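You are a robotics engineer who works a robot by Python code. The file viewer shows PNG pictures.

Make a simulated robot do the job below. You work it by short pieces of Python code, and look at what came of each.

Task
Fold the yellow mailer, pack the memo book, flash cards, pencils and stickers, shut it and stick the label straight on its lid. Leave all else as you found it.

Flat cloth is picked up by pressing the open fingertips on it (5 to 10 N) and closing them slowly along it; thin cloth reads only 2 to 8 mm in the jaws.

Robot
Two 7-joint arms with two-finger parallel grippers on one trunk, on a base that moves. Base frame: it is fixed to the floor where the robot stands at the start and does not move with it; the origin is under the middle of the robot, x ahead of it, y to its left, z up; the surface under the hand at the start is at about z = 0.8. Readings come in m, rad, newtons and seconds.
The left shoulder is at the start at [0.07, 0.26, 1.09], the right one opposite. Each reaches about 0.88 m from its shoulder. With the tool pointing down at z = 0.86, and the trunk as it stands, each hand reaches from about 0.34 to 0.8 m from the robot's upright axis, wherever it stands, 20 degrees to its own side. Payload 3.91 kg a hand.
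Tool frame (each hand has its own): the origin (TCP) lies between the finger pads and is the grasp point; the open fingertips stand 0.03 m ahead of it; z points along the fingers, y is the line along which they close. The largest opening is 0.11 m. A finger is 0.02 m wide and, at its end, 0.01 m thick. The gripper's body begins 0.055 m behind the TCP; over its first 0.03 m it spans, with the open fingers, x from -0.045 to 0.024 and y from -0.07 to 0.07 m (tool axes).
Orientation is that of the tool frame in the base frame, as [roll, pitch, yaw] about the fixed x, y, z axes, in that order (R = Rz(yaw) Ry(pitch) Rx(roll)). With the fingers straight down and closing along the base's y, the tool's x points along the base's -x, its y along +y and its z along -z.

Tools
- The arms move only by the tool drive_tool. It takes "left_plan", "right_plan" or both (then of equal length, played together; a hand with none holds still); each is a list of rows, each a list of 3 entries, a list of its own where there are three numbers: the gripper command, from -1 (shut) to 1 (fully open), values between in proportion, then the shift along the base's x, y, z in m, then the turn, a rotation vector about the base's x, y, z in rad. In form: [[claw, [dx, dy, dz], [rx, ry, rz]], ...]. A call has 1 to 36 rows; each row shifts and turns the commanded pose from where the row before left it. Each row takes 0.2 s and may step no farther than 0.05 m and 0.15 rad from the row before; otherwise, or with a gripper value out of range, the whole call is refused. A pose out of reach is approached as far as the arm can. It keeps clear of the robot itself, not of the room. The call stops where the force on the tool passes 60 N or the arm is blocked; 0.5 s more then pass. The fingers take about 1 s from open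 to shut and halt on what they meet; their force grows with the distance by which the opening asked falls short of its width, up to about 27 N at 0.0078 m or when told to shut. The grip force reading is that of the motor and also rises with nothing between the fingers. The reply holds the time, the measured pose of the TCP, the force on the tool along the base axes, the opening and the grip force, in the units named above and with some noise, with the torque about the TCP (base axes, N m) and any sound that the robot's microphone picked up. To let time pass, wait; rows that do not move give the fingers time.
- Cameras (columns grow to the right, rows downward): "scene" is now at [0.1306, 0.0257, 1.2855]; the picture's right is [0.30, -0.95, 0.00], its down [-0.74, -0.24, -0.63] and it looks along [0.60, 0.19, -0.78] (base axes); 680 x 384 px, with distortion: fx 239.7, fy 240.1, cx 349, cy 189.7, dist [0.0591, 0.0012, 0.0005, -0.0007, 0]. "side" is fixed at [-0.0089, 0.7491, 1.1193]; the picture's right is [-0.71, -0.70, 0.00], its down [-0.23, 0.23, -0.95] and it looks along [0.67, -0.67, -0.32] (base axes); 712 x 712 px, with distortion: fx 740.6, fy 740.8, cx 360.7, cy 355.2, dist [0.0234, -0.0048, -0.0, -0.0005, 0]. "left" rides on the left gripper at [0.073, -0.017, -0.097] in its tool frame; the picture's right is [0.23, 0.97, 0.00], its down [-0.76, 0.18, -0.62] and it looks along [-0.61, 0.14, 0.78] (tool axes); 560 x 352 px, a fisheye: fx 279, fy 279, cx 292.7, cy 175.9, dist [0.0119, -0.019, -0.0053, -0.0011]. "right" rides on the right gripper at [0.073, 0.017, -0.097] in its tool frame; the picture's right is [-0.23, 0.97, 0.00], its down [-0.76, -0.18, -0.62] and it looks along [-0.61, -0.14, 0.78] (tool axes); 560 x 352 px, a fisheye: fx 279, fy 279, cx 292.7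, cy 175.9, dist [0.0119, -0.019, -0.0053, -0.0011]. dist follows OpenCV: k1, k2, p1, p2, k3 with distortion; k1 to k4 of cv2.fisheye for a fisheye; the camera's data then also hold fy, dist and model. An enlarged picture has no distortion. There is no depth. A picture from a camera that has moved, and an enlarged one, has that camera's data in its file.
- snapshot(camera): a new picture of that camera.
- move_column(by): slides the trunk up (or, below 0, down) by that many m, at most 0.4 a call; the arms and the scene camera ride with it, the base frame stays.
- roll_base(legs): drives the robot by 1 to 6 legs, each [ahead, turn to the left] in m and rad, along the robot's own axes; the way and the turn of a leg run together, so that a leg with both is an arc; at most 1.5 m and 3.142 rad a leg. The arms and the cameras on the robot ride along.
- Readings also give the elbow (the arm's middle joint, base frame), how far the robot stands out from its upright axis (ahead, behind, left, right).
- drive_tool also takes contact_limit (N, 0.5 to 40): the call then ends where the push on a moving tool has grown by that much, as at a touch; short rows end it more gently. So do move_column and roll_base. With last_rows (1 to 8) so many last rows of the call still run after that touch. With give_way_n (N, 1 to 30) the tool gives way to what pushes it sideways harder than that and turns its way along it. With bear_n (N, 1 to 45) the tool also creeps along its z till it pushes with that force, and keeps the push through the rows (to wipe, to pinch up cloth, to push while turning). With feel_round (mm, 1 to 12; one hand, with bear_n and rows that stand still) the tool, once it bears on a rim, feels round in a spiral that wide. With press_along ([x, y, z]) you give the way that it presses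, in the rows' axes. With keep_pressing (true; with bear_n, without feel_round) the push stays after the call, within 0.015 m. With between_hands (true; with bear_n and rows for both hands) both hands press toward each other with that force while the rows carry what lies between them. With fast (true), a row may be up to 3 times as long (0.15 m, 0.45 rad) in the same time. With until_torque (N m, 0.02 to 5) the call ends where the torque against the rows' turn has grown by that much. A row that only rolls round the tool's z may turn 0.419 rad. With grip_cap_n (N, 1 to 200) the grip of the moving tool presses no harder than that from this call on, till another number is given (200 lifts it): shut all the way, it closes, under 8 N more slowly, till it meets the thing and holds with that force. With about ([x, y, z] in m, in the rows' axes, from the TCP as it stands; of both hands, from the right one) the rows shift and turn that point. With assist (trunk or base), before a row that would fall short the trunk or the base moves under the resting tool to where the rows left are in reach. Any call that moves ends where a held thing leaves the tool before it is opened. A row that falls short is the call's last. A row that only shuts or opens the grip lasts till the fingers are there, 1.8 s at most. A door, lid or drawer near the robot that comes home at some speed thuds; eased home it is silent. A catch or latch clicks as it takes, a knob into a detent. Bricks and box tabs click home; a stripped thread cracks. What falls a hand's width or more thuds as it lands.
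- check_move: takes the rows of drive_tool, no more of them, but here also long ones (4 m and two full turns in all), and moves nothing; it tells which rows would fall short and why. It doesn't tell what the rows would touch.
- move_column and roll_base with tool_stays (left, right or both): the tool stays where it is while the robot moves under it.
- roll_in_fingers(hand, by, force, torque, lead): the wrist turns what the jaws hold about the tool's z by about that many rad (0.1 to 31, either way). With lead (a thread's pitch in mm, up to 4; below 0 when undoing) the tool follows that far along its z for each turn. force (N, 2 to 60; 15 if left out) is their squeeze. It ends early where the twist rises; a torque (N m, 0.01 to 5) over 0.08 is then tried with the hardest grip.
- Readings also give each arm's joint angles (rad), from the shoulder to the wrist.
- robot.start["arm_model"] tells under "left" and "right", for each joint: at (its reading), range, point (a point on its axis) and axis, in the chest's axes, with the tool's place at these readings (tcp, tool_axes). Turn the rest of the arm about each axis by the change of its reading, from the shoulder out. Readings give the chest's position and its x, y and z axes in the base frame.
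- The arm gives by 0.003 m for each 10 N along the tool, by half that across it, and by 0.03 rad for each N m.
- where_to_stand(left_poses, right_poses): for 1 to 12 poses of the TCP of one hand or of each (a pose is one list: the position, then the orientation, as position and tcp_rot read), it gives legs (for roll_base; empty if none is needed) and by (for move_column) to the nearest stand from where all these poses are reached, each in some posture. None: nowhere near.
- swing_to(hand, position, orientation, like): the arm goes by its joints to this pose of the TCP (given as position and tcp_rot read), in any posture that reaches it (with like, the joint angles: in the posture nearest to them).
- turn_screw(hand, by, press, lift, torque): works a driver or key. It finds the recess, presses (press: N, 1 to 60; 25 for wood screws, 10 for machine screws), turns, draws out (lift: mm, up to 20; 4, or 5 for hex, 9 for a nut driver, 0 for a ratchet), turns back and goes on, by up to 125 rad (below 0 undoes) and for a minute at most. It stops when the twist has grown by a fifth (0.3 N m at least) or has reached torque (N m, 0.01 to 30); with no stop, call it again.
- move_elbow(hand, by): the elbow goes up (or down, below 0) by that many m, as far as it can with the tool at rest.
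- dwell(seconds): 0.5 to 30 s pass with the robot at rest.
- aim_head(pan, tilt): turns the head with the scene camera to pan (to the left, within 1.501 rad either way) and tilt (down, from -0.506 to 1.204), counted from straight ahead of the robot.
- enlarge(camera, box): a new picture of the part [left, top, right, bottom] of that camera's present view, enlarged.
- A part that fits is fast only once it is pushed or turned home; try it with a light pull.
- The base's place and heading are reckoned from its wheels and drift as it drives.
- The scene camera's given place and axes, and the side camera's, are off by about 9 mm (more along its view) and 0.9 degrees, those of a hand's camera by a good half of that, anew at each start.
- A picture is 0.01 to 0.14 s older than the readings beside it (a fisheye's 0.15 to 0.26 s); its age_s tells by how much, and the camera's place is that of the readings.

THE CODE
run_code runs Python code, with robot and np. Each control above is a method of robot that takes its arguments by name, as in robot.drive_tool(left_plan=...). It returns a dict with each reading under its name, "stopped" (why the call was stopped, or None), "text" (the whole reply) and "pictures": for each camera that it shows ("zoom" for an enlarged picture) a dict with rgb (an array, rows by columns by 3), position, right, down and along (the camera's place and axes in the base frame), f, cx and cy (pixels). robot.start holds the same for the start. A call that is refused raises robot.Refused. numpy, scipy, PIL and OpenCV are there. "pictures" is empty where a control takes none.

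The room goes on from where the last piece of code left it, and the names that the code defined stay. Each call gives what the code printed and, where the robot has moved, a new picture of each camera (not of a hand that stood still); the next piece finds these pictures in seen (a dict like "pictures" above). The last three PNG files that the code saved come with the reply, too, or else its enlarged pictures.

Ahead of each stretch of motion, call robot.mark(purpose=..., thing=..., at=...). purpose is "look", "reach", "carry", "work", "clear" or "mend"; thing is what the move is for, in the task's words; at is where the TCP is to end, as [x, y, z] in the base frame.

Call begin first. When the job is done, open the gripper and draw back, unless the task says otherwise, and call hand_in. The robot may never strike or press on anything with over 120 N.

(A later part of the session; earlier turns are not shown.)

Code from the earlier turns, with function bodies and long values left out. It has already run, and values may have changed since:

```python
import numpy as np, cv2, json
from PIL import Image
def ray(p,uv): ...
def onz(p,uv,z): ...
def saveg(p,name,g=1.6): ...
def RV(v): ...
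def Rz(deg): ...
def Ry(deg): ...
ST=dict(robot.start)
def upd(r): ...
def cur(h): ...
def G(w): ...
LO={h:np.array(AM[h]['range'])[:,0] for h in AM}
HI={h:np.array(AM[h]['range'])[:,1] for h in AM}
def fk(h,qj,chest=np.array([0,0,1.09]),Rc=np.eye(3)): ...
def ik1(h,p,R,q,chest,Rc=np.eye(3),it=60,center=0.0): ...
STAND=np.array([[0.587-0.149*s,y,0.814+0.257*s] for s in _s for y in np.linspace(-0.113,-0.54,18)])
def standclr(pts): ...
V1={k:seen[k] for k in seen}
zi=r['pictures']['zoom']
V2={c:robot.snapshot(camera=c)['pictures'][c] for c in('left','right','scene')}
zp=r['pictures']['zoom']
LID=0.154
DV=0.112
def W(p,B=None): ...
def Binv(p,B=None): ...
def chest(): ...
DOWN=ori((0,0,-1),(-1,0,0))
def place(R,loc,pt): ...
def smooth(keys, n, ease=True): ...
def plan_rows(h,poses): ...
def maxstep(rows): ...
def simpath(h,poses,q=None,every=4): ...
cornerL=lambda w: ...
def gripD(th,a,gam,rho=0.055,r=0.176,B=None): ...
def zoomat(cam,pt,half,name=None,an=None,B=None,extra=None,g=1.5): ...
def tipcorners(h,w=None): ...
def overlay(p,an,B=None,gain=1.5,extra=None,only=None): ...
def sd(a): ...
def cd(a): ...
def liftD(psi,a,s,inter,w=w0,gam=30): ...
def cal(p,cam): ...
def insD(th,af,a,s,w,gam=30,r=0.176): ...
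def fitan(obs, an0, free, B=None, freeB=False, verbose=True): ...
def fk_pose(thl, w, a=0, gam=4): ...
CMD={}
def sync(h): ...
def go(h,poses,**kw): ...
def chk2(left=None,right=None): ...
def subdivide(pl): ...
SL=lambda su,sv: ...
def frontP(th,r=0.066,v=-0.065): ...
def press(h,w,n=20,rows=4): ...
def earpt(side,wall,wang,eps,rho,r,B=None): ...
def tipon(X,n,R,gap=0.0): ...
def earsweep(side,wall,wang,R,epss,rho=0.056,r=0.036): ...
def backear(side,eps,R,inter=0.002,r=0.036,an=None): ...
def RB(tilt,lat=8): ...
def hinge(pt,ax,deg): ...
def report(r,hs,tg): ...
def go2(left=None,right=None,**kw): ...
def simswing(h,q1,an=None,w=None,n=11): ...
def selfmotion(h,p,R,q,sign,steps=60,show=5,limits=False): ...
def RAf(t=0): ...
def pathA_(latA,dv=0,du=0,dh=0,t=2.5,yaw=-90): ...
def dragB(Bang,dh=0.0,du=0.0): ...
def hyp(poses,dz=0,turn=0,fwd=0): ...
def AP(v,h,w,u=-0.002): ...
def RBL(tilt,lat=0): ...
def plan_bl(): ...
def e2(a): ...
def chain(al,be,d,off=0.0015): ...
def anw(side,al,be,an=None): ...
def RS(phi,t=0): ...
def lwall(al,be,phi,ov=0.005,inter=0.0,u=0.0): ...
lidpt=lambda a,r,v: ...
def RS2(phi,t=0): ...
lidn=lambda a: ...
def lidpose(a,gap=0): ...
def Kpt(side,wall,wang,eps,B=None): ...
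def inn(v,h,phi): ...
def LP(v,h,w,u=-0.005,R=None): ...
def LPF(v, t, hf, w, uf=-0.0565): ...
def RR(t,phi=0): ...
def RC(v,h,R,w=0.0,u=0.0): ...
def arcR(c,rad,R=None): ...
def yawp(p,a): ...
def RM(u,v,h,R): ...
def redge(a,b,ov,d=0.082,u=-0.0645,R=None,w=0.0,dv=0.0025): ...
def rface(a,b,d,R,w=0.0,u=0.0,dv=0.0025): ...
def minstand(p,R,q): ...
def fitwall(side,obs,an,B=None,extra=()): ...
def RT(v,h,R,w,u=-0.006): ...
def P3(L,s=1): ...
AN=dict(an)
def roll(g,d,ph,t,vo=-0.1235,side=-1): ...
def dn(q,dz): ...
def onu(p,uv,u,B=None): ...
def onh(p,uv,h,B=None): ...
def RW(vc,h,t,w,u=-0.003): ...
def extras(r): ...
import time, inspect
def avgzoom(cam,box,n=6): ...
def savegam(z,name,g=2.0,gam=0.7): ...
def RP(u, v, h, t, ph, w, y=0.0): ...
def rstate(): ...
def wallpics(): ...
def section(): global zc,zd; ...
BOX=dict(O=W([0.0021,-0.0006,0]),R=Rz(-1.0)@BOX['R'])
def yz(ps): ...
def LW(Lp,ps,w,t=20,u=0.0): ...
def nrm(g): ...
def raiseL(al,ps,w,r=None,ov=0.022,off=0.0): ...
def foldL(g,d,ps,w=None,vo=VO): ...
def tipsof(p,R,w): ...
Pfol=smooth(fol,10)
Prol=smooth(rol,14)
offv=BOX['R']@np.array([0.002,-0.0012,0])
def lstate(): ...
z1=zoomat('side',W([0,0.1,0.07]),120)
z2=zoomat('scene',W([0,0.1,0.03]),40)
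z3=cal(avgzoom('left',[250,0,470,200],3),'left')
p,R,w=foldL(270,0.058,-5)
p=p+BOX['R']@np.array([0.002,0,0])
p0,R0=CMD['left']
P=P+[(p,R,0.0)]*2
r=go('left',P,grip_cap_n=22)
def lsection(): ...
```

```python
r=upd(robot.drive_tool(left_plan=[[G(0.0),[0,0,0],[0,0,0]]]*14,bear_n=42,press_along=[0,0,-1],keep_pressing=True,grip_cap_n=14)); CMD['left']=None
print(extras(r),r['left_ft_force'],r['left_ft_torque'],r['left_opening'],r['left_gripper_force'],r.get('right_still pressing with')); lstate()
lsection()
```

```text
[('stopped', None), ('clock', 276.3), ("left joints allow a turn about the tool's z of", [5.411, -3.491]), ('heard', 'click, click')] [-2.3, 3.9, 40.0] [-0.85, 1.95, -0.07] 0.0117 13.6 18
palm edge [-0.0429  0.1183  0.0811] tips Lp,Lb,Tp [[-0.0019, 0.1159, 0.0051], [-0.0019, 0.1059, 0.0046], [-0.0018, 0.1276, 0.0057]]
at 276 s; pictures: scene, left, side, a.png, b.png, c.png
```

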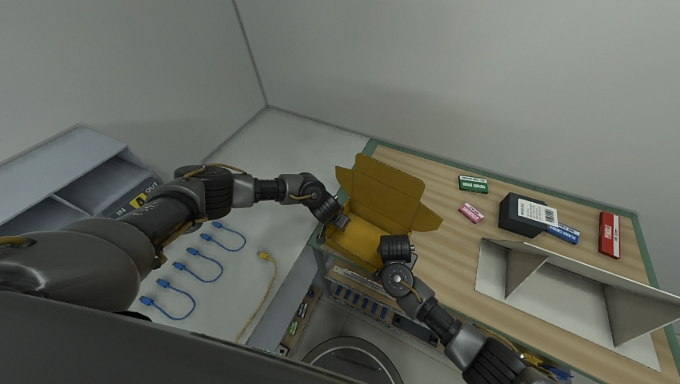

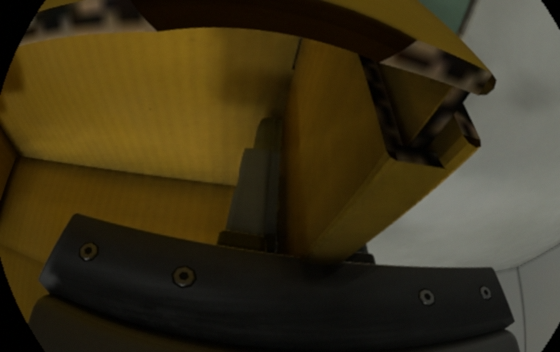

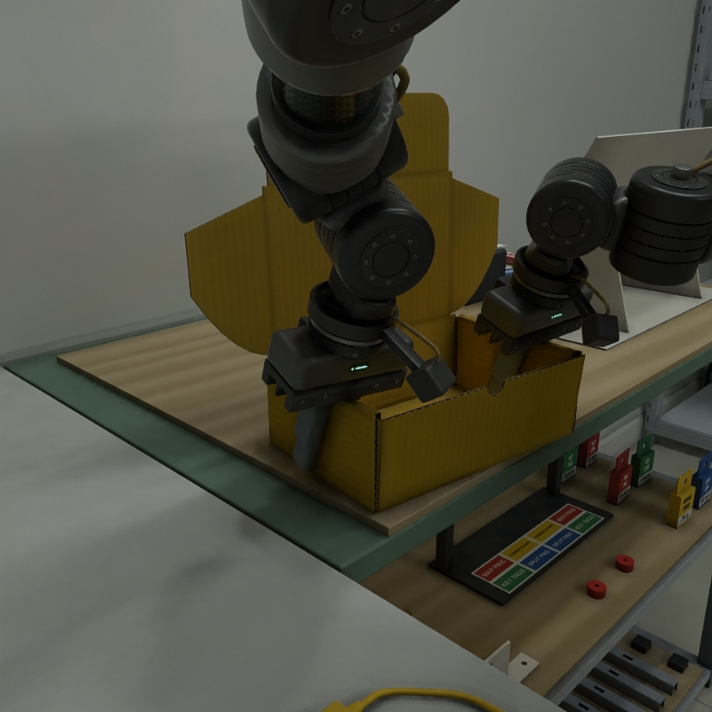

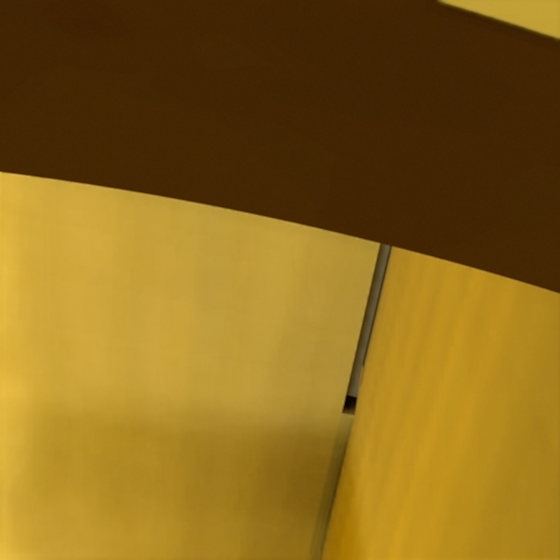

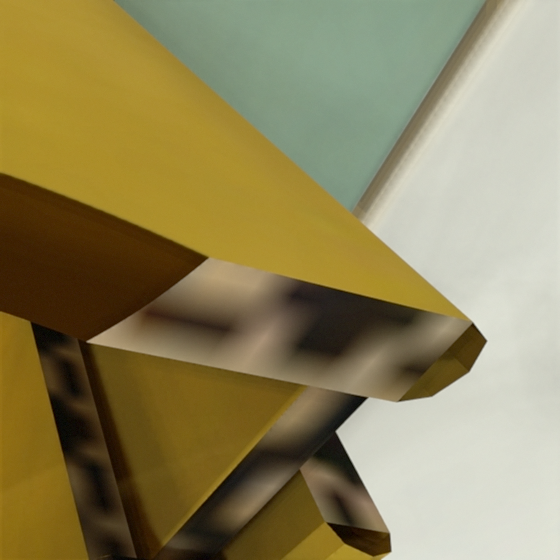

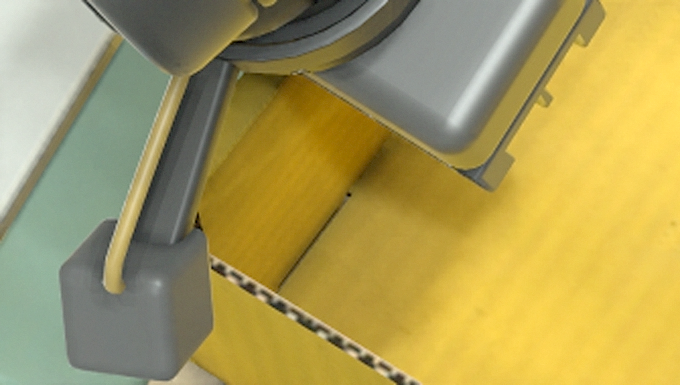

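```python
zi1=cal(avgzoom('scene',[448,165,528,235],5),'scene'); savegam(zi1,'a.png',1.3,0.9)
zi2=cal(avgzoom('scene',[492,185,592,255],5),'scene'); savegam(zi2,'b.png',1.3,0.9)
zi3=cal(avgzoom('scene',[560,200,660,270],5),'scene'); savegam(zi3,'c.png',1.3,0.9)
print(zi1['position'], ST['clock'])
am=robot.start['arm_model']; print({k:np.round(v,3).tolist() if k!='slides' else v for k,v in am['right'].items()})
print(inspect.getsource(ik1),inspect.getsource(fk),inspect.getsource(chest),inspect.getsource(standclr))
```

```text
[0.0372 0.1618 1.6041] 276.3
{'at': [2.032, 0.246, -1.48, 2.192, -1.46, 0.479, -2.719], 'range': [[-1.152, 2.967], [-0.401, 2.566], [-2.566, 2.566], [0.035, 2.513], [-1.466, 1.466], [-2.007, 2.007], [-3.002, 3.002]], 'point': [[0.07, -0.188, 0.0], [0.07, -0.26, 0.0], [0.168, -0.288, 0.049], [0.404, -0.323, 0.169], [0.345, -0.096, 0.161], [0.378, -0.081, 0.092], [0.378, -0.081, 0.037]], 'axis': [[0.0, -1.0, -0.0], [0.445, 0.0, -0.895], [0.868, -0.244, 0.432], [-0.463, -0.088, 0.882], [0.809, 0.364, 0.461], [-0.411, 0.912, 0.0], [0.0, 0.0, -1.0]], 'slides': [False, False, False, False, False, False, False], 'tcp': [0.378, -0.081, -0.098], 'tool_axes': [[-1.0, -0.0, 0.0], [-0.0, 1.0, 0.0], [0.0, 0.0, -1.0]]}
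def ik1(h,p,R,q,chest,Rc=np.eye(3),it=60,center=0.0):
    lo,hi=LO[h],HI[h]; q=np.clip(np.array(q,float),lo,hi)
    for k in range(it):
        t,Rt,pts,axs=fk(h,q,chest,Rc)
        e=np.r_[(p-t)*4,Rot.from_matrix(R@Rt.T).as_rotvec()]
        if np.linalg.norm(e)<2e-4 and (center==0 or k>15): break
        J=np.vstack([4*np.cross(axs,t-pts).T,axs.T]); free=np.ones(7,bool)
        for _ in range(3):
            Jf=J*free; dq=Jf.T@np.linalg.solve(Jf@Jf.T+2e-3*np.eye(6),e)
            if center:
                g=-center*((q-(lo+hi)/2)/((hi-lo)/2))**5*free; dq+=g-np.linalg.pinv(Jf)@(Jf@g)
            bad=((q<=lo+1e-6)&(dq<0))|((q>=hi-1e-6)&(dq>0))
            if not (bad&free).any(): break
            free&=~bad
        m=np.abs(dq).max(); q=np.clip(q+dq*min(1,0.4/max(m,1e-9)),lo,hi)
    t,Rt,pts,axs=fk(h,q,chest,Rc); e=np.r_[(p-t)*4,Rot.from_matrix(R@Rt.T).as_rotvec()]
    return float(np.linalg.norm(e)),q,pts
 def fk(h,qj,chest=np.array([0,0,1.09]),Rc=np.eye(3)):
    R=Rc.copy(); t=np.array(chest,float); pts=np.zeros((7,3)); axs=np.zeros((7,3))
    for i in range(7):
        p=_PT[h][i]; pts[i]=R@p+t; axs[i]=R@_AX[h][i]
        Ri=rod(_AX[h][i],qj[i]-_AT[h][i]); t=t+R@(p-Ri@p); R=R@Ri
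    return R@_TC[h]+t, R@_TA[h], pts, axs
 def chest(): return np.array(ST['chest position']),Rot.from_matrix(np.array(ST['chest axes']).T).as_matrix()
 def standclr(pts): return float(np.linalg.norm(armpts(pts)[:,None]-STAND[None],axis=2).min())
at 276 s; pictures: a.png, b.png, c.png
```

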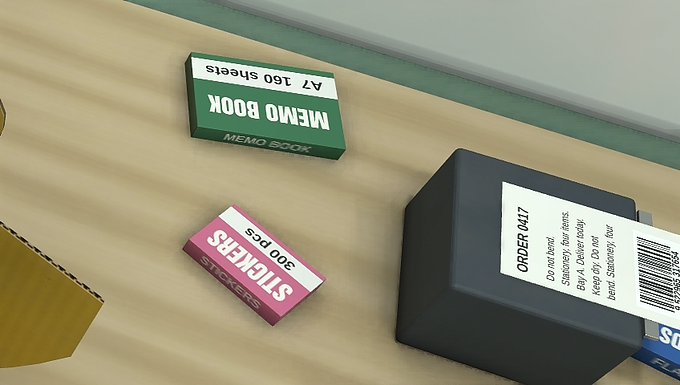

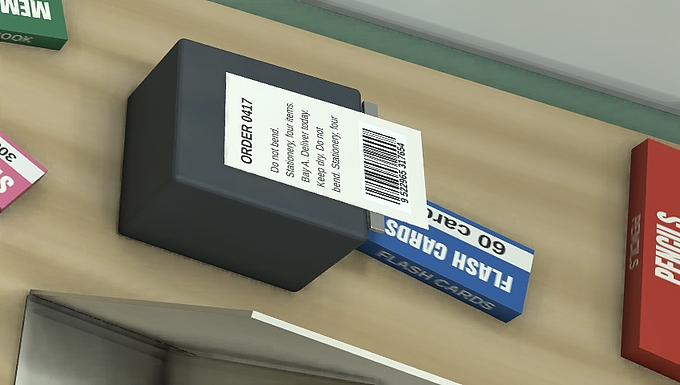

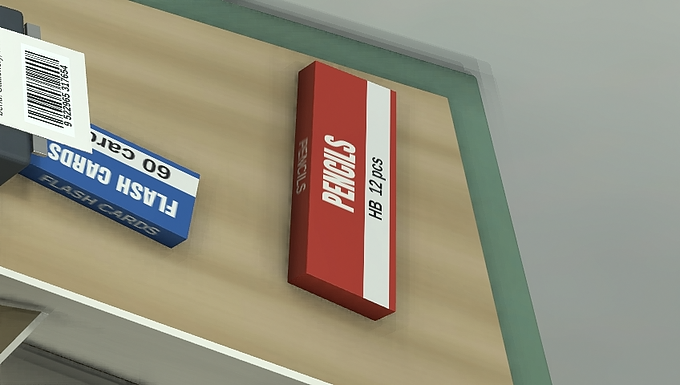

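```python
ZB=0.808
def height(p,bot,top):
    B=onz(p,bot,ZB); d=ray(p,top); o=p['position']; s=((B-o)[:2]@d[:2])/(d[:2]@d[:2]); return (o+d*s)[2]-ZB
def rect(p,tops,pairs,name):
    hs=[height(p,b,t) for b,t in pairs]; H=np.mean(hs); C=np.array([onz(p,t,ZB+H) for t in tops])
    e=[C[(i+1)%len(C)]-C[i] for i in range(len(C))]
    print(name,'H',np.round(hs,4),'centre',C.mean(0).round(4),'sides',[round(float(np.linalg.norm(x)),4) for x in e],'dirs',[round(float(np.degrees(np.arctan2(x[1],x[0]))),1) for x in e]); print('   ',C[:,:2].round(3).tolist()); return C
IT={}
IT['memo']=rect(zi1,[(191,52),(334,70),(346,150),(196,125)],[((186,60),(191,52)),((191,137),(196,125)),((338,160),(346,150))],'memo')
IT['stick']=rect(zi1,[(231,205),(327,278),(281,315),(189,239)],[((183,250),(189,239)),((274,326),(281,315))],'stickers')
IT['penc']=rect(zi3,[(316,60),(396,92),(395,310),(306,273)],[((299,72),(316,60)),((288,281),(306,273)),((377,321),(395,310))],'pencils')
IT['flash']=rect(zi3,[(93,124),(199,175),(187,238),(33,165)],[((171,248),(187,238))],'flash')
IT['disp']=rect(zi2,[(180,39),(360,92),(367,240),(173,178)],[((127,98),(180,39)),((118,232),(173,178)),((297,292),(367,240))],'disp')
Hd=IT['disp'][0,2]; Lb=np.array([onz(zi2,t,Hd+0.001) for t in [(226,72),(421,131),(428,229),(224,164)]]); print(Lb.round(4),np.linalg.norm(np.roll(Lb,-1,0)-Lb,axis=1).round(4))
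print(type(V1),type(V2)); 
for nm in ['V1','V2','zi','zp']:
    v=globals()[nm]; print(nm, v['position'] if 'position' in v else list(v.keys()))
```

```text
memo H [0.0098 0.0136 0.0126] centre [ 0.8358 -0.0554  0.82  ] sides [0.1076, 0.0792, 0.1073, 0.0739] dirs [-74.8, -168.3, 102.4, 11.8]
    [[0.859, 0.004], [0.887, -0.1], [0.81, -0.116], [0.787, -0.011]]
stickers H [0.0135 0.0135] centre [ 0.683  -0.0674  0.8215] sides [0.0772, 0.0504, 0.0756, 0.0479] dirs [-116.7, 149.9, 61.5, -28.2]
    [[0.722, -0.045], [0.687, -0.114], [0.644, -0.089], [0.68, -0.022]]
pencils H [0.0149 0.0132 0.0142] centre [ 0.796  -0.5005  0.8221] sides [0.0463, 0.1834, 0.0464, 0.1853] dirs [-98.4, 171.4, 83.9, -8.6]
    [[0.89, -0.491], [0.884, -0.537], [0.702, -0.51], [0.707, -0.464]]
flash H [0.014] centre [ 0.7369 -0.3675  0.822 ] sides [0.062, 0.0545, 0.0881, 0.0627] dirs [-102.3, 168.3, 79.5, -36.3]
    [[0.77, -0.349], [0.756, -0.41], [0.703, -0.399], [0.719, -0.312]]
disp H [0.071  0.0698 0.0707] centre [ 0.7278 -0.2202  0.8785] sides [0.1107, 0.1197, 0.1105, 0.1192] dirs [-88.1, -179.3, 91.6, 0.8]
    [[0.786, -0.164], [0.789, -0.275], [0.67, -0.276], [0.667, -0.166]]
[[ 0.7682 -0.193   0.8795]
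 [ 0.7711 -0.3094  0.8795]
 [ 0.693  -0.3099  0.8795]
 [ 0.6903 -0.1941  0.8795]] [0.1165 0.0781 0.1158 0.0779]
<class 'dict'> <class 'dict'>
V1 ['scene', 'right', 'left', 'side']
V2 ['left', 'right', 'scene']
zi [ 0.1113 -0.0691  1.5451]
zp [ 0.5233 -0.2056  1.3076]
at 276 s; pictures: none, as the robot has not moved
```

```python
saveg(zi,'a.png',1.3); saveg(zp,'b.png',1.3)
ims=[V1['scene'],V2['scene'],V1['right'],V2['right']]
print([i['position'].round(3).tolist() for i in ims])
a=np.zeros((384+352,680*2,3),np.uint8); a[:384,:680]=ims[0]['rgb']; a[:384,680:]=ims[1]['rgb']; a[384:,:560]=ims[2]['rgb']; a[384:,680:1240]=ims[3]['rgb']
Image.fromarray(np.clip(a*1.3,0,255).astype(np.uint8)).save('c.png')
```

```text
[[0.111, -0.069, 1.545], [0.008, -0.131, 1.545], [0.305, -0.064, 1.339], [0.125, -0.286, 1.339]]
at 276 s; pictures: a.png, b.png, c.png
```

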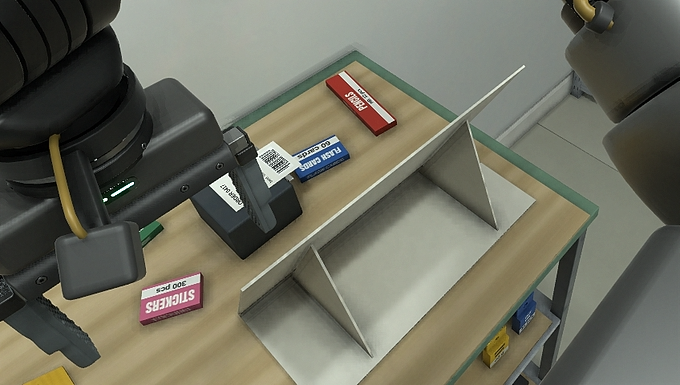

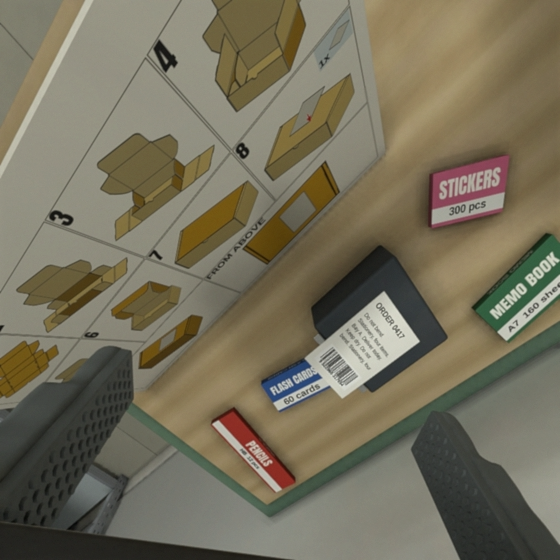

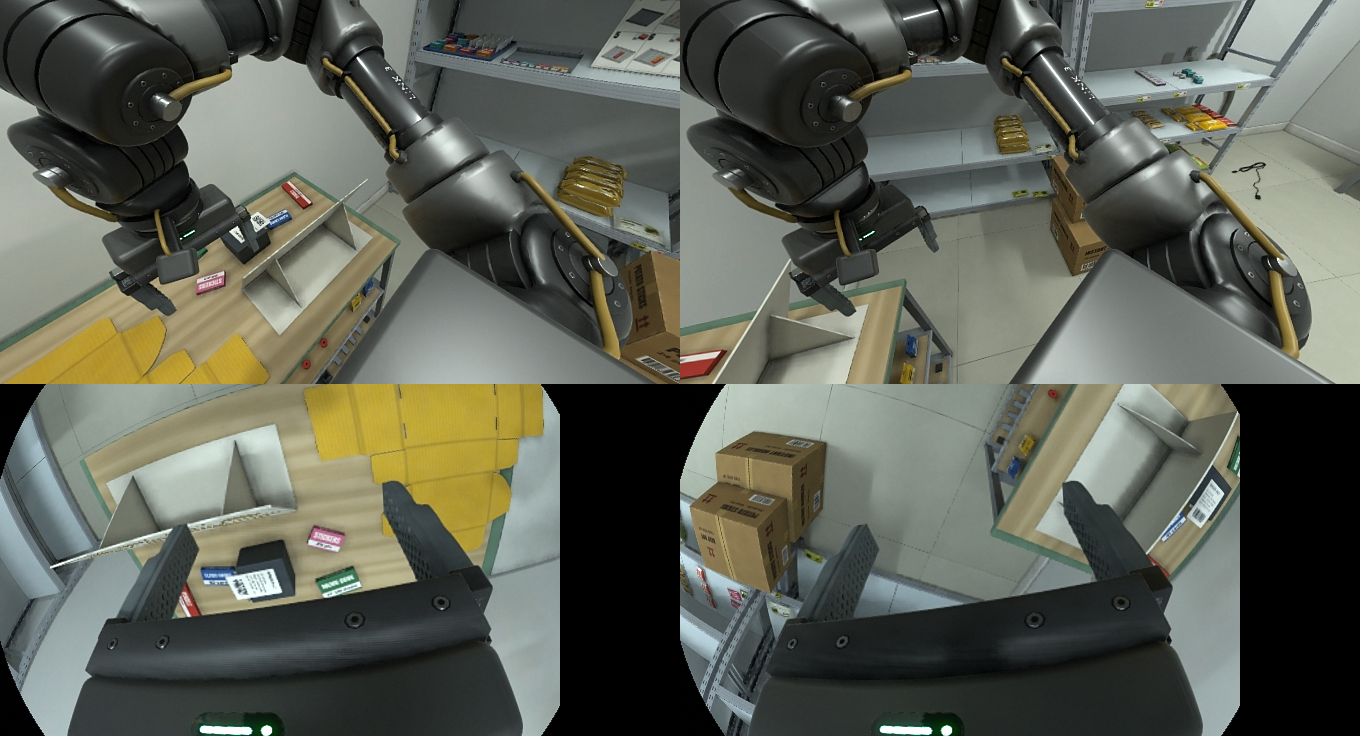

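```python
print(STAND.shape,STAND.min(0),STAND.max(0),LO,HI)
print('wall foot',onz(zi1,(680,130),0.80), onz(zi1,(290,0),0.80))
print('flash in zi',[onz(zi,p,0.822).round(3).tolist() for p in [(335,135),(349,153),(299,178)]])
print('flash in zp',[onz(zp,p,0.822).round(3).tolist() for p in [(261,382),(277,412),(305,359)]])
```

```text
(216, 3) [ 0.438 -0.54   0.814] [ 0.587 -0.113  1.071] {'left': array([-1.1519, -0.4014, -2.5656,  0.0349, -1.4661, -2.0071, -3.002 ]), 'right': array([-1.1519, -0.4014, -2.5656,  0.0349, -1.4661, -2.0071, -3.002 ])} {'left': array([2.9671, 2.5656, 2.5656, 2.5133, 1.4661, 2.0071, 3.002 ]), 'right': array([2.9671, 2.5656, 2.5656, 2.5133, 1.4661, 2.0071, 3.002 ])}
wall foot [ 0.9592 -0.3553  0.8   ] [ 0.9733 -0.0651  0.8   ]
flash in zi [[0.742, -0.395, 0.822], [0.69, -0.385, 0.822], [0.709, -0.297, 0.822]]
flash in zp [[0.689, -0.403, 0.822], [0.744, -0.42, 0.822], [0.704, -0.33, 0.822]]
at 276 s; pictures: none, as the robot has not moved
```

```python
def chest_of(b): return np.array([b[0],b[1],b[3]]),Rz(np.degrees(b[2]))
SEEDS=[np.array(s,float) for s in ([1.3,0.5,-1.5,1.3,-0.8,0,0],[1.6,0.8,-1.5,1.0,0,0,1.5],[1.0,0.9,-0.8,1.2,-0.8,0.5,-1.5],[2.0,0.3,-1.6,1.5,-1.2,0.3,0],[0.8,0.3,-1.2,1.2,0,-0.5,1.0],[1.5,1.2,-1.0,0.8,0.5,0.5,-1.0])]
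def best(h,p,R,b,seeds=SEEDS):
    ch,Rc=chest_of(b); o=None; em=9
    for s in seeds:
        e,q,pts=ik1(h,p,R,s,ch,Rc,it=35,center=0.05); em=min(em,e)
        if e<3e-3:
            m=float(np.minimum(q-LO[h],HI[h]-q).min()); c=standclr(pts) if h=='right' else 1; sc=min(m/0.35,(c-0.05)/0.1)
            if o is None or sc>o[0]: o=(sc,m,c,q,pts)
    return o if o else (-em,0,0,None,None)
def GR(xy,yaw,t=0,z=0.8405): R=Rz(yaw)@Ry(-t)@DOWN; return place(R,[0,0,0.03],[xy[0],xy[1],z-0.03]),R
def HR(yaw,pitch,s=1): return Rz(yaw)@Ry(-(90-pitch))@DOWN@Rz(90*s)
def poses_items(O,yb):
    return dict(memo=GR((0.836,-0.055),103),flash=GR((0.733,-0.37),78),penc=GR((0.785,-0.499),-8.6,25),stick=GR((0.683,-0.067),62),
      drop=GR(O,yb+90,0,0.845),dropP=GR(O,yb+90,25,0.87),lab1=(np.array([0.73,-0.318,0.888]),HR(90,25,1)),lab2=(np.array([0.73,-0.318,0.888]),HR(90,25,-1)))
t0=time.time()
for b in [(-0.01,0.0,0.65,1.3),(-0.01,-0.1,0.65,1.3),(-0.01,-0.1,1.0,1.3),(-0.01,-0.2,1.0,1.3),(-0.01,-0.1,1.0,1.22),(-0.01,-0.2,1.3,1.25)]:
    print(b,{k:round(best('right',*v,b)[0],2) for k,v in poses_items((0.5,0.2),20).items()})
print(time.time()-t0)
```

```text
(-0.01, 0.0, 0.65, 1.3) {'memo': -0.02, 'flash': 1.27, 'penc': 0.97, 'stick': 1.21, 'drop': 1.07, 'dropP': 1.19, 'lab1': -0.05, 'lab2': -0.05}
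(-0.01, -0.1, 0.65, 1.3) {'memo': -0.12, 'flash': 1.35, 'penc': 1.09, 'stick': 1.11, 'drop': 1.03, 'dropP': 1.1, 'lab1': 0.59, 'lab2': 0.59}
(-0.01, -0.1, 1.0, 1.3) {'memo': 1.03, 'flash': 1.58, 'penc': 0.52, 'stick': 1.21, 'drop': 1.09, 'dropP': 1.34, 'lab1': 0.4, 'lab2': 0.22}
(-0.01, -0.2, 1.0, 1.3) {'memo': 0.52, 'flash': 1.58, 'penc': 0.95, 'stick': 1.21, 'drop': 1.06, 'dropP': 1.24, 'lab1': 0.51, 'lab2': 0.89}
(-0.01, -0.1, 1.0, 1.22) {'memo': 0.84, 'flash': 1.47, 'penc': 0.91, 'stick': 0.79, 'drop': 0.78, 'dropP': 0.82, 'lab1': 0.07, 'lab2': 0.21}
(-0.01, -0.2, 1.3, 1.25) {'memo': 1.07, 'flash': 1.58, 'penc': 0.6, 'stick': 1.21, 'drop': 0.9, 'dropP': 1.08, 'lab1': 0.12, 'lab2': 0.52}
4.179313898086548
at 276 s; pictures: none, as the robot has not moved
```

```python
def mkB(x,y,yaw): return dict(O=np.array([x,y,0.8112]),R=Rz(yaw))
LH=np.array([0.086,0.0815])
def lidframe(th,B,LH_=None):
    LH_=LH if LH_ is None else LH_
    c,s=np.cos(np.radians(th)),np.sin(np.radians(th)); S=np.array([-c,0,s]); N=np.array([-s,0,-c])
    return W([LH_[0],0,LH_[1]],B),B['R']@S,B['R']@N,B['R'][:,1]
def wingpose(sd,th,de,B,s=0.122,l=0.055,lean=0,LH_=None):
    o,S,N,V=lidframe(th,B,LH_); d=np.cos(np.radians(de))*sd*V+np.sin(np.radians(de))*N
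    c,sn=np.cos(np.radians(lean)),np.sin(np.radians(lean))
    z=-S*c-d*sn; x=d*c-S*sn; R=np.c_[x,np.cross(z,x),z]
    return o+s*S+sd*DV*V+l*d,R
def tuckpose(th,tau,B,n=0.048,v=0.105,k=15,sg=1,LH_=None):
    o,S,N,V=lidframe(th,B,LH_); d=np.cos(np.radians(tau))*S+np.sin(np.radians(tau))*N
    c,sn=np.cos(np.radians(k)),np.sin(np.radians(k))
    z=-V*c+d*sn; x=-sg*(d*c+V*sn); R=np.c_[x,np.cross(z,x),z]
    return o+LID*S+n*d+v*V,R
def poses_close(B):
    yb=np.degrees(np.arctan2(B['R'][1,0],B['R'][0,0]))
    L=dict(w0=wingpose(1,92,0,B),w1=wingpose(1,92,95,B),w2=wingpose(1,45,95,B),t0=tuckpose(45,0,B),t1=tuckpose(28,100,B))
    R=dict(w0=wingpose(-1,92,0,B),w1=wingpose(-1,92,95,B),w2=wingpose(-1,45,95,B),press=GR(W([-0.04,-0.03,0],B),yb,15,0.925),lab=(W([-0.07,-0.019,0.13],B),HR(yb,28,1)),lab2=(W([-0.07,-0.019,0.13],B),HR(yb,28,-1)))
    return L,R
t0=time.time()
for bx,b in [((0.5,0.2,20),(-0.01,-0.12,0.5,1.38)),((0.5,0.2,35),(-0.01,-0.12,0.55,1.38)),((0.52,0.17,30),(-0.01,-0.12,0.5,1.3)),((0.47,0.22,20),(-0.01,-0.12,0.55,1.3)),((0.5,0.2,30),(-0.01,-0.12,0.7,1.3))]:
    L,R=poses_close(mkB(*bx))
    print(bx,b,'\n  L',{k:round(best('left',*v,b)[0],2) for k,v in L.items()},'\n  R',{k:round(best('right',*v,b)[0],2) for k,v in R.items()})
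print(time.time()-t0)
```

```text
(0.5, 0.2, 20) (-0.01, -0.12, 0.5, 1.38) 
  L {'w0': 0.47, 'w1': 0.28, 'w2': 2.22, 't0': 0.84, 't1': 1.74} 
  R {'w0': 0.9, 'w1': 0.14, 'w2': 0.16, 'press': 0.5, 'lab': 0.41, 'lab2': 0.52}
(0.5, 0.2, 35) (-0.01, -0.12, 0.55, 1.38) 
  L {'w0': 0.45, 'w1': 0.18, 'w2': 1.92, 't0': 2.22, 't1': 2.25} 
  R {'w0': 0.36, 'w1': 0.22, 'w2': 0.7, 'press': 0.68, 'lab': 1.08, 'lab2': 1.22}
(0.52, 0.17, 30) (-0.01, -0.12, 0.5, 1.3) 
  L {'w0': 0.36, 'w1': 0.07, 'w2': 1.42, 't0': 2.54, 't1': 2.49} 
  R {'w0': -0.0, 'w1': 0.06, 'w2': 0.23, 'press': 0.43, 'lab': 0.6, 'lab2': 0.74}
(0.47, 0.22, 20) (-0.01, -0.12, 0.55, 1.3) 
  L {'w0': -0.04, 'w1': 0.13, 'w2': 1.67, 't0': 1.32, 't1': 1.89} 
  R {'w0': 0.67, 'w1': 0.15, 'w2': 0.05, 'press': 0.27, 'lab': 0.2, 'lab2': 0.0}
(0.5, 0.2, 30) (-0.01, -0.12, 0.7, 1.3) 
  L {'w0': -0.19, 'w1': 0.25, 'w2': 1.79, 't0': 1.93, 't1': 2.15} 
  R {'w0': 0.79, 'w1': 0.17, 'w2': 0.11, 'press': 0.06, 'lab': 0.35, 'lab2': 0.59}
3.561599016189575
at 276 s; pictures: none, as the robot has not moved
```

```python
def poses_close(B,th0=84,th1=76,lean=5):
    yb=np.degrees(np.arctan2(B['R'][1,0],B['R'][0,0]))
    L=dict(w0=wingpose(1,th0,0,B,lean=lean),wm=wingpose(1,(th0+th1)/2,50,B,lean=lean),w1=wingpose(1,th1,95,B,lean=lean),w2=wingpose(1,47,95,B,lean=lean),t0=tuckpose(47,0,B),t1=tuckpose(28,100,B))
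    R=dict(w0=wingpose(-1,th0,0,B,lean=lean),wm=wingpose(-1,(th0+th1)/2,50,B,lean=lean),w1=wingpose(-1,th1,95,B,lean=lean),w2=wingpose(-1,47,95,B,lean=lean),press=GR(W([-0.04,-0.03,0],B),yb,15,0.925))
    return L,R
for bx,b in [((0.48,0.22,20),(-0.01,0.0,0.45,1.42)),((0.48,0.22,30),(-0.01,0.0,0.45,1.42)),((0.48,0.22,20),(-0.01,0.06,0.35,1.42)),((0.45,0.24,10),(-0.01,0.0,0.45,1.42)),((0.47,0.23,25),(-0.01,-0.05,0.55,1.42))]:
    L,R=poses_close(mkB(*bx)); oL={k:best('left',*v,b) for k,v in L.items()}; oR={k:best('right',*v,b) for k,v in R.items()}
    print(bx,b,'\n  L',{k:round(o[0],2) for k,o in oL.items()},'\n  R',{k:round(o[0],2) for k,o in oR.items()})
    if bx==(0.48,0.22,20) and b[1]==0:
        for k,o in list(oL.items())+list(oR.items()): print('     ',k,None if o[3] is None else (o[3].round(2),o[4][3].round(2),round(o[2],2)))
for b in [(-0.01,0.0,0.8,1.3),(-0.01,0.0,0.8,1.24),(-0.01,-0.05,0.8,1.27),(-0.01,-0.05,0.7,1.24)]:
    print(b,{k:round(best('right',*v,b)[0],2) for k,v in poses_items((0.48,0.22),25).items()})
```

```text
(0.48, 0.22, 20) (-0.01, 0.0, 0.45, 1.42) 
  L {'w0': 1.46, 'wm': 1.17, 'w1': 0.88, 'w2': 2.18, 't0': 1.8, 't1': 1.97} 
  R {'w0': 1.35, 'wm': 0.98, 'w1': 0.59, 'w2': 0.58, 'press': 0.83}
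      w0 (array([ 1.5 ,  0.21, -2.05,  1.15, -0.95,  0.11,  0.9 ]), array([0.25, 0.47, 1.38]), 1)
      wm (array([ 1.39,  0.33, -1.84,  1.49, -1.06, -0.33,  1.88]), array([0.22, 0.51, 1.35]), 1)
      w1 (array([ 0.39, -0.  , -0.59,  1.65,  0.4 , -1.7 ,  0.19]), array([0.1 , 0.32, 1.08]), 1)
      w2 (array([ 0.54,  0.4 , -1.48,  1.75,  0.69, -1.17,  0.84]), array([0.06, 0.45, 1.11]), 1)
      t0 (array([ 0.87,  0.47, -1.55,  0.99, -0.22,  1.38, -0.06]), array([0.12, 0.51, 1.19]), 1)
      t1 (array([ 0.91,  0.45, -1.88,  0.98, -0.05,  1.  , -2.1 ]), array([0.13, 0.51, 1.2 ]), 1)
      w0 (array([ 1.5 ,  0.38, -1.99,  1.38, -0.99, -0.04,  1.12]), array([ 0.54, -0.15,  1.38]), 0.26)
      wm (array([ 1.38,  0.42, -1.83,  1.65, -1.12, -0.42,  2.15]), array([ 0.54, -0.16,  1.34]), 0.21)
      w1 (array([ 0.31, -0.14, -0.11,  1.71, -0.91, -1.8 ,  1.19]), array([ 0.27, -0.09,  1.07]), 0.12)
      w2 (array([-0.08, -0.2 , -0.47,  1.78,  0.84, -0.77, -0.34]), array([ 0.13, -0.13,  1.05]), 0.19)
      press (array([ 0.32, -0.05, -0.53,  1.53, -0.69, -1.63,  1.32]), array([ 0.28, -0.11,  1.07]), 0.13)
(0.48, 0.22, 30) (-0.01, 0.0, 0.45, 1.42) 
  L {'w0': 1.34, 'wm': 0.96, 'w1': 0.63, 'w2': 1.52, 't0': 2.59, 't1': 2.28} 
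  R {'w0': 1.48, 'wm': 1.19, 'w1': 0.64, 'w2': 0.78, 'press': 1.04}
(0.48, 0.22, 20) (-0.01, 0.06, 0.35, 1.42) 
  L {'w0': 1.37, 'wm': 1.0, 'w1': 0.59, 'w2': 1.59, 't0': 2.45, 't1': 2.18} 
  R {'w0': 1.4, 'wm': 1.06, 'w1': 0.52, 'w2': 0.86, 'press': 1.0}
(0.45, 0.24, 10) (-0.01, 0.0, 0.45, 1.42) 
  L {'w0': 1.31, 'wm': 1.37, 'w1': 0.95, 'w2': 1.98, 't0': 0.95, 't1': 1.62} 
  R {'w0': 1.16, 'wm': 0.64, 'w1': 0.65, 'w2': 0.6, 'press': 0.95}
(0.47, 0.23, 25) (-0.01, -0.05, 0.55, 1.42) 
  L {'w0': 1.38, 'wm': 1.22, 'w1': 0.97, 'w2': 2.28, 't0': 1.54, 't1': 1.93} 
  R {'w0': 1.36, 'wm': 0.99, 'w1': 0.54, 'w2': 0.47, 'press': 0.69}
(-0.01, 0.0, 0.8, 1.3) {'memo': 0.35, 'flash': 1.46, 'penc': 1.08, 'stick': 1.21, 'drop': 1.07, 'dropP': 1.26, 'lab1': -0.08, 'lab2': -0.07}
(-0.01, 0.0, 0.8, 1.24) {'memo': 0.85, 'flash': 1.07, 'penc': 1.1, 'stick': 0.93, 'drop': 0.88, 'dropP': 0.92, 'lab1': 0.16, 'lab2': -0.1}
(-0.01, -0.05, 0.8, 1.27) {'memo': 0.31, 'flash': 1.3, 'penc': 1.2, 'stick': 1.08, 'drop': 0.97, 'dropP': 1.08, 'lab1': 0.32, 'lab2': 0.36}
(-0.01, -0.05, 0.7, 1.24) {'memo': 0.37, 'flash': 1.0, 'penc': 0.9, 'stick': 0.87, 'drop': 0.89, 'dropP': 0.91, 'lab1': 0.41, 'lab2': 0.41}
at 276 s; pictures: none, as the robot has not moved
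```

```python
def track(h,poses,q,b,center=0.03):
    ch,Rc=chest_of(b); worst=(9,9,0); out=[]
    for p,R in poses:
        e,q,pts=ik1(h,p,R,q,ch,Rc,it=25,center=center); m=float(np.minimum(q-LO[h],HI[h]-q).min()); c=standclr(pts) if h=='right' else 1
        worst=(min(worst[0],m),min(worst[1],c),max(worst[2],e)); out.append((q.copy(),pts[3].copy(),c))
    return np.round(worst,3),out
def wingpath(sd,B,th0=86,th1=76,lean=5,th2=47):
    return [wingpose(sd,th0+(th1-th0)*k,95*k,B,lean=lean) for k in np.linspace(0,1,10)]+[wingpose(sd,th1+(th2-th1)*k,95,B,lean=lean) for k in np.linspace(0,1,7)[1:]]
for bx,b in [((0.45,0.235,10),(-0.0765,0.111,0.187,1.42)),((0.48,0.23,10),(-0.0765,0.111,0.187,1.42)),((0.48,0.22,15),(-0.06,0.08,0.25,1.42)),((0.51,0.22,12),(-0.05,0.11,0.2,1.42))]:
    B=mkB(*bx); print(bx,b)
    for h,sd in(('left',1),('right',-1)):
        Pw=wingpath(sd,B); o=best(h,*Pw[0],b); w,out=track(h,Pw,o[3],b); print('  ',h,w,[ (x[0].round(2).tolist()) for x in (out[0],out[9],out[-1])])
```

```text
(0.45, 0.235, 10) (-0.0765, 0.111, 0.187, 1.42)
   left [0.148 1.    0.   ] [[1.49, 0.31, -2.0, 1.19, -1.01, 0.09, 0.91], [1.22, 0.35, -1.62, 1.61, -1.29, -0.64, 2.83], [1.1, 0.42, -2.1, 1.82, -0.11, -1.33, 2.24]]
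   right [0.028 0.144 0.   ] [[1.48, 0.22, -1.99, 1.17, -1.02, 0.08, 1.0], [1.23, 0.22, -1.62, 1.53, -1.33, -0.65, 2.93], [1.02, 0.31, -1.91, 1.75, -0.47, -1.4, 2.46]]
(0.48, 0.23, 10) (-0.0765, 0.111, 0.187, 1.42)
   left [0.194 1.    0.   ] [[1.48, 0.22, -2.03, 0.99, -1.0, 0.19, 0.84], [1.21, 0.3, -1.56, 1.47, -1.27, -0.63, 2.71], [1.04, 0.42, -1.96, 1.74, -0.12, -1.27, 2.12]]
   right [0.166 0.138 0.   ] [[1.48, 0.18, -2.02, 0.99, -1.01, 0.17, 0.9], [1.21, 0.23, -1.56, 1.43, -1.3, -0.64, 2.78], [1.02, 0.34, -1.9, 1.7, -0.31, -1.32, 2.27]]
(0.48, 0.22, 15) (-0.06, 0.08, 0.25, 1.42)
   left [0.159 1.    0.   ] [[1.49, 0.24, -2.01, 1.09, -1.01, 0.13, 0.92], [1.22, 0.28, -1.59, 1.51, -1.3, -0.64, 2.82], [1.05, 0.37, -1.96, 1.75, -0.27, -1.33, 2.29]]
   right [0.174 0.118 0.   ] [[1.48, 0.22, -2.02, 1.05, -1.01, 0.15, 0.89], [1.21, 0.27, -1.58, 1.49, -1.29, -0.64, 2.78], [1.05, 0.38, -1.97, 1.75, -0.22, -1.31, 2.23]]
(0.51, 0.22, 12) (-0.05, 0.11, 0.2, 1.42)
   left [0.175 1.    0.   ] [[1.48, 0.19, -2.03, 0.99, -1.01, 0.18, 0.88], [1.21, 0.26, -1.56, 1.44, -1.29, -0.64, 2.76], [1.03, 0.37, -1.92, 1.71, -0.25, -1.3, 2.23]]
   right [0.188 0.114 0.   ] [[1.48, 0.19, -2.04, 0.97, -1.0, 0.2, 0.85], [1.21, 0.27, -1.55, 1.45, -1.28, -0.63, 2.72], [1.04, 0.39, -1.94, 1.72, -0.17, -1.28, 2.16]]
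at 276 s; pictures: none, as the robot has not moved
```

```python
BN=mkB(0.48,0.228,10)
def yawof(B): return float(np.degrees(np.arctan2(B['R'][1,0],B['R'][0,0])))
def carry(h,n=12):
    p,R=cur(h); out=[]
    for k in np.linspace(0,1,n+1)[1:]:
        k=0.4*k+0.6*(0.5-0.5*np.cos(np.pi*k)); dR=Rz((yawof(BN)-yawof(BOX))*k); O=BOX['O']+(BN['O']-BOX['O'])*k
        out.append((O+dR@(p-BOX['O']),dR@R,0.0))
    return [(p,R,0.0)]*3+out
sync('left'); sync('right')
PL=carry('left'); PR=carry('right'); print(chk2(left=PL,right=PR))
simpath('right',PR,every=3); simpath('left',PL,every=5)
print(minstand(PR[-1][0],PR[-1][1],np.array(ST['right_joint angles'])))
```

```text
every row is in reach
2 e 0.000 [ 0.3   0.03 -1.04  1.39  0.77 -1.47  0.56] elb [ 0.16 -0.09  1.05] wr [0.32 0.15 1.03] stand 0.27
5 e 0.000 [ 0.29  0.02 -0.93  1.38  0.67 -1.42  0.5 ] elb [ 0.16 -0.09  1.05] wr [0.34 0.14 1.03] stand 0.26
8 e 0.000 [ 0.29 -0.01 -0.75  1.33  0.5  -1.35  0.4 ] elb [ 0.16 -0.08  1.06] wr [0.38 0.13 1.03] stand 0.24
11 e 0.000 [ 0.33 -0.03 -0.6   1.25  0.33 -1.29  0.32] elb [ 0.17 -0.08  1.06] wr [0.41 0.11 1.03] stand 0.21
14 e 0.000 [ 0.36 -0.04 -0.52  1.19  0.23 -1.25  0.29] elb [ 0.18 -0.07  1.07] wr [0.43 0.11 1.03] stand 0.19
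4 e 0.000 [ 0.89  0.41 -1.53  1.32 -0.8  -0.69  1.84] elb [0.19 0.55 1.19] wr [0.36 0.37 1.03] 
9 e 0.000 [ 0.87  0.32 -1.43  1.2  -0.85 -0.76  1.92] elb [0.2  0.52 1.18] wr [0.38 0.35 1.03] 
14 e 0.000 [ 0.85  0.24 -1.33  1.09 -0.87 -0.82  1.95] elb [0.2  0.49 1.17] wr [0.4  0.33 1.03] 
0.10584113905077112
at 276 s; pictures: scene, side
```

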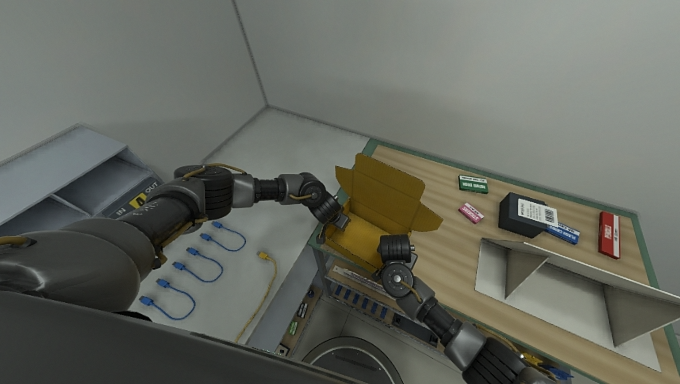

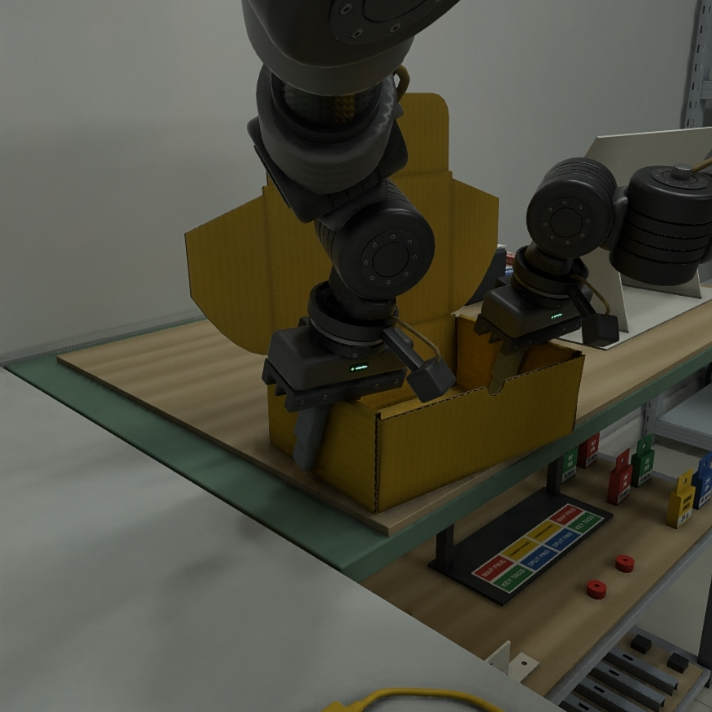

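```python
robot.mark(purpose='carry',thing='yellow mailer',at=[float(a) for a in PR[-1][0]])
try:
    r=go2(left=PL,right=PR,bear_n=6,press_along=[0,0,-1]); print(extras(r))
    BOX_prev=BOX; BOX=BN
    rstate(); lstate()
    AN.update(oL=90,sL=88,iL=92,eFL=89,eBL=89)
    z1=zoomat('side',W([0,0,0.08]),200,'a.png',an=AN)
except robot.Refused as e: print('refused',e)
```

```text
stopped: None
left [0.4574 0.346  0.8487] err mm [0.4 0.  0.5] rot err [-0.1  0.  -0.2] open 0.0113 gf 13.1
right [0.4965 0.11   0.8491] err mm [-2.7  0.3  0.1] rot err [-0.  -0.5  0.5] open 0.0115 gf 14.9
   left F [-0.7, 1.1, 3.4] T [-1.08, 0.45, -0.1] q [ 0.9   0.24 -1.44  1.11 -0.88 -0.77  2.06] elb [0.22 0.5  1.18] 
   right F [-2.6, -0.7, 6.0] T [1.1, 0.67, 0.25] q [ 0.34 -0.04 -0.52  1.23  0.26 -1.25  0.25] elb [ 0.18 -0.07  1.06] 
[('stopped', None), ('clock', 279.9), ("left joints allow a turn about the tool's z of", [5.934, -3.142]), ('ok', False)]
palm edge [-0.0458 -0.1177  0.0812] tips [[-0.0033, -0.1149, 0.006], [-0.0035, -0.1049, 0.0055], [-0.0031, -0.1264, 0.0066]]
palm edge [-0.0424  0.1185  0.0816] tips Lp,Lb,Tp [[-0.0015, 0.1161, 0.0056], [-0.0016, 0.1061, 0.0051], [-0.0013, 0.1273, 0.0062]]
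at 280 s; pictures: scene, right, left, side, a.png
```

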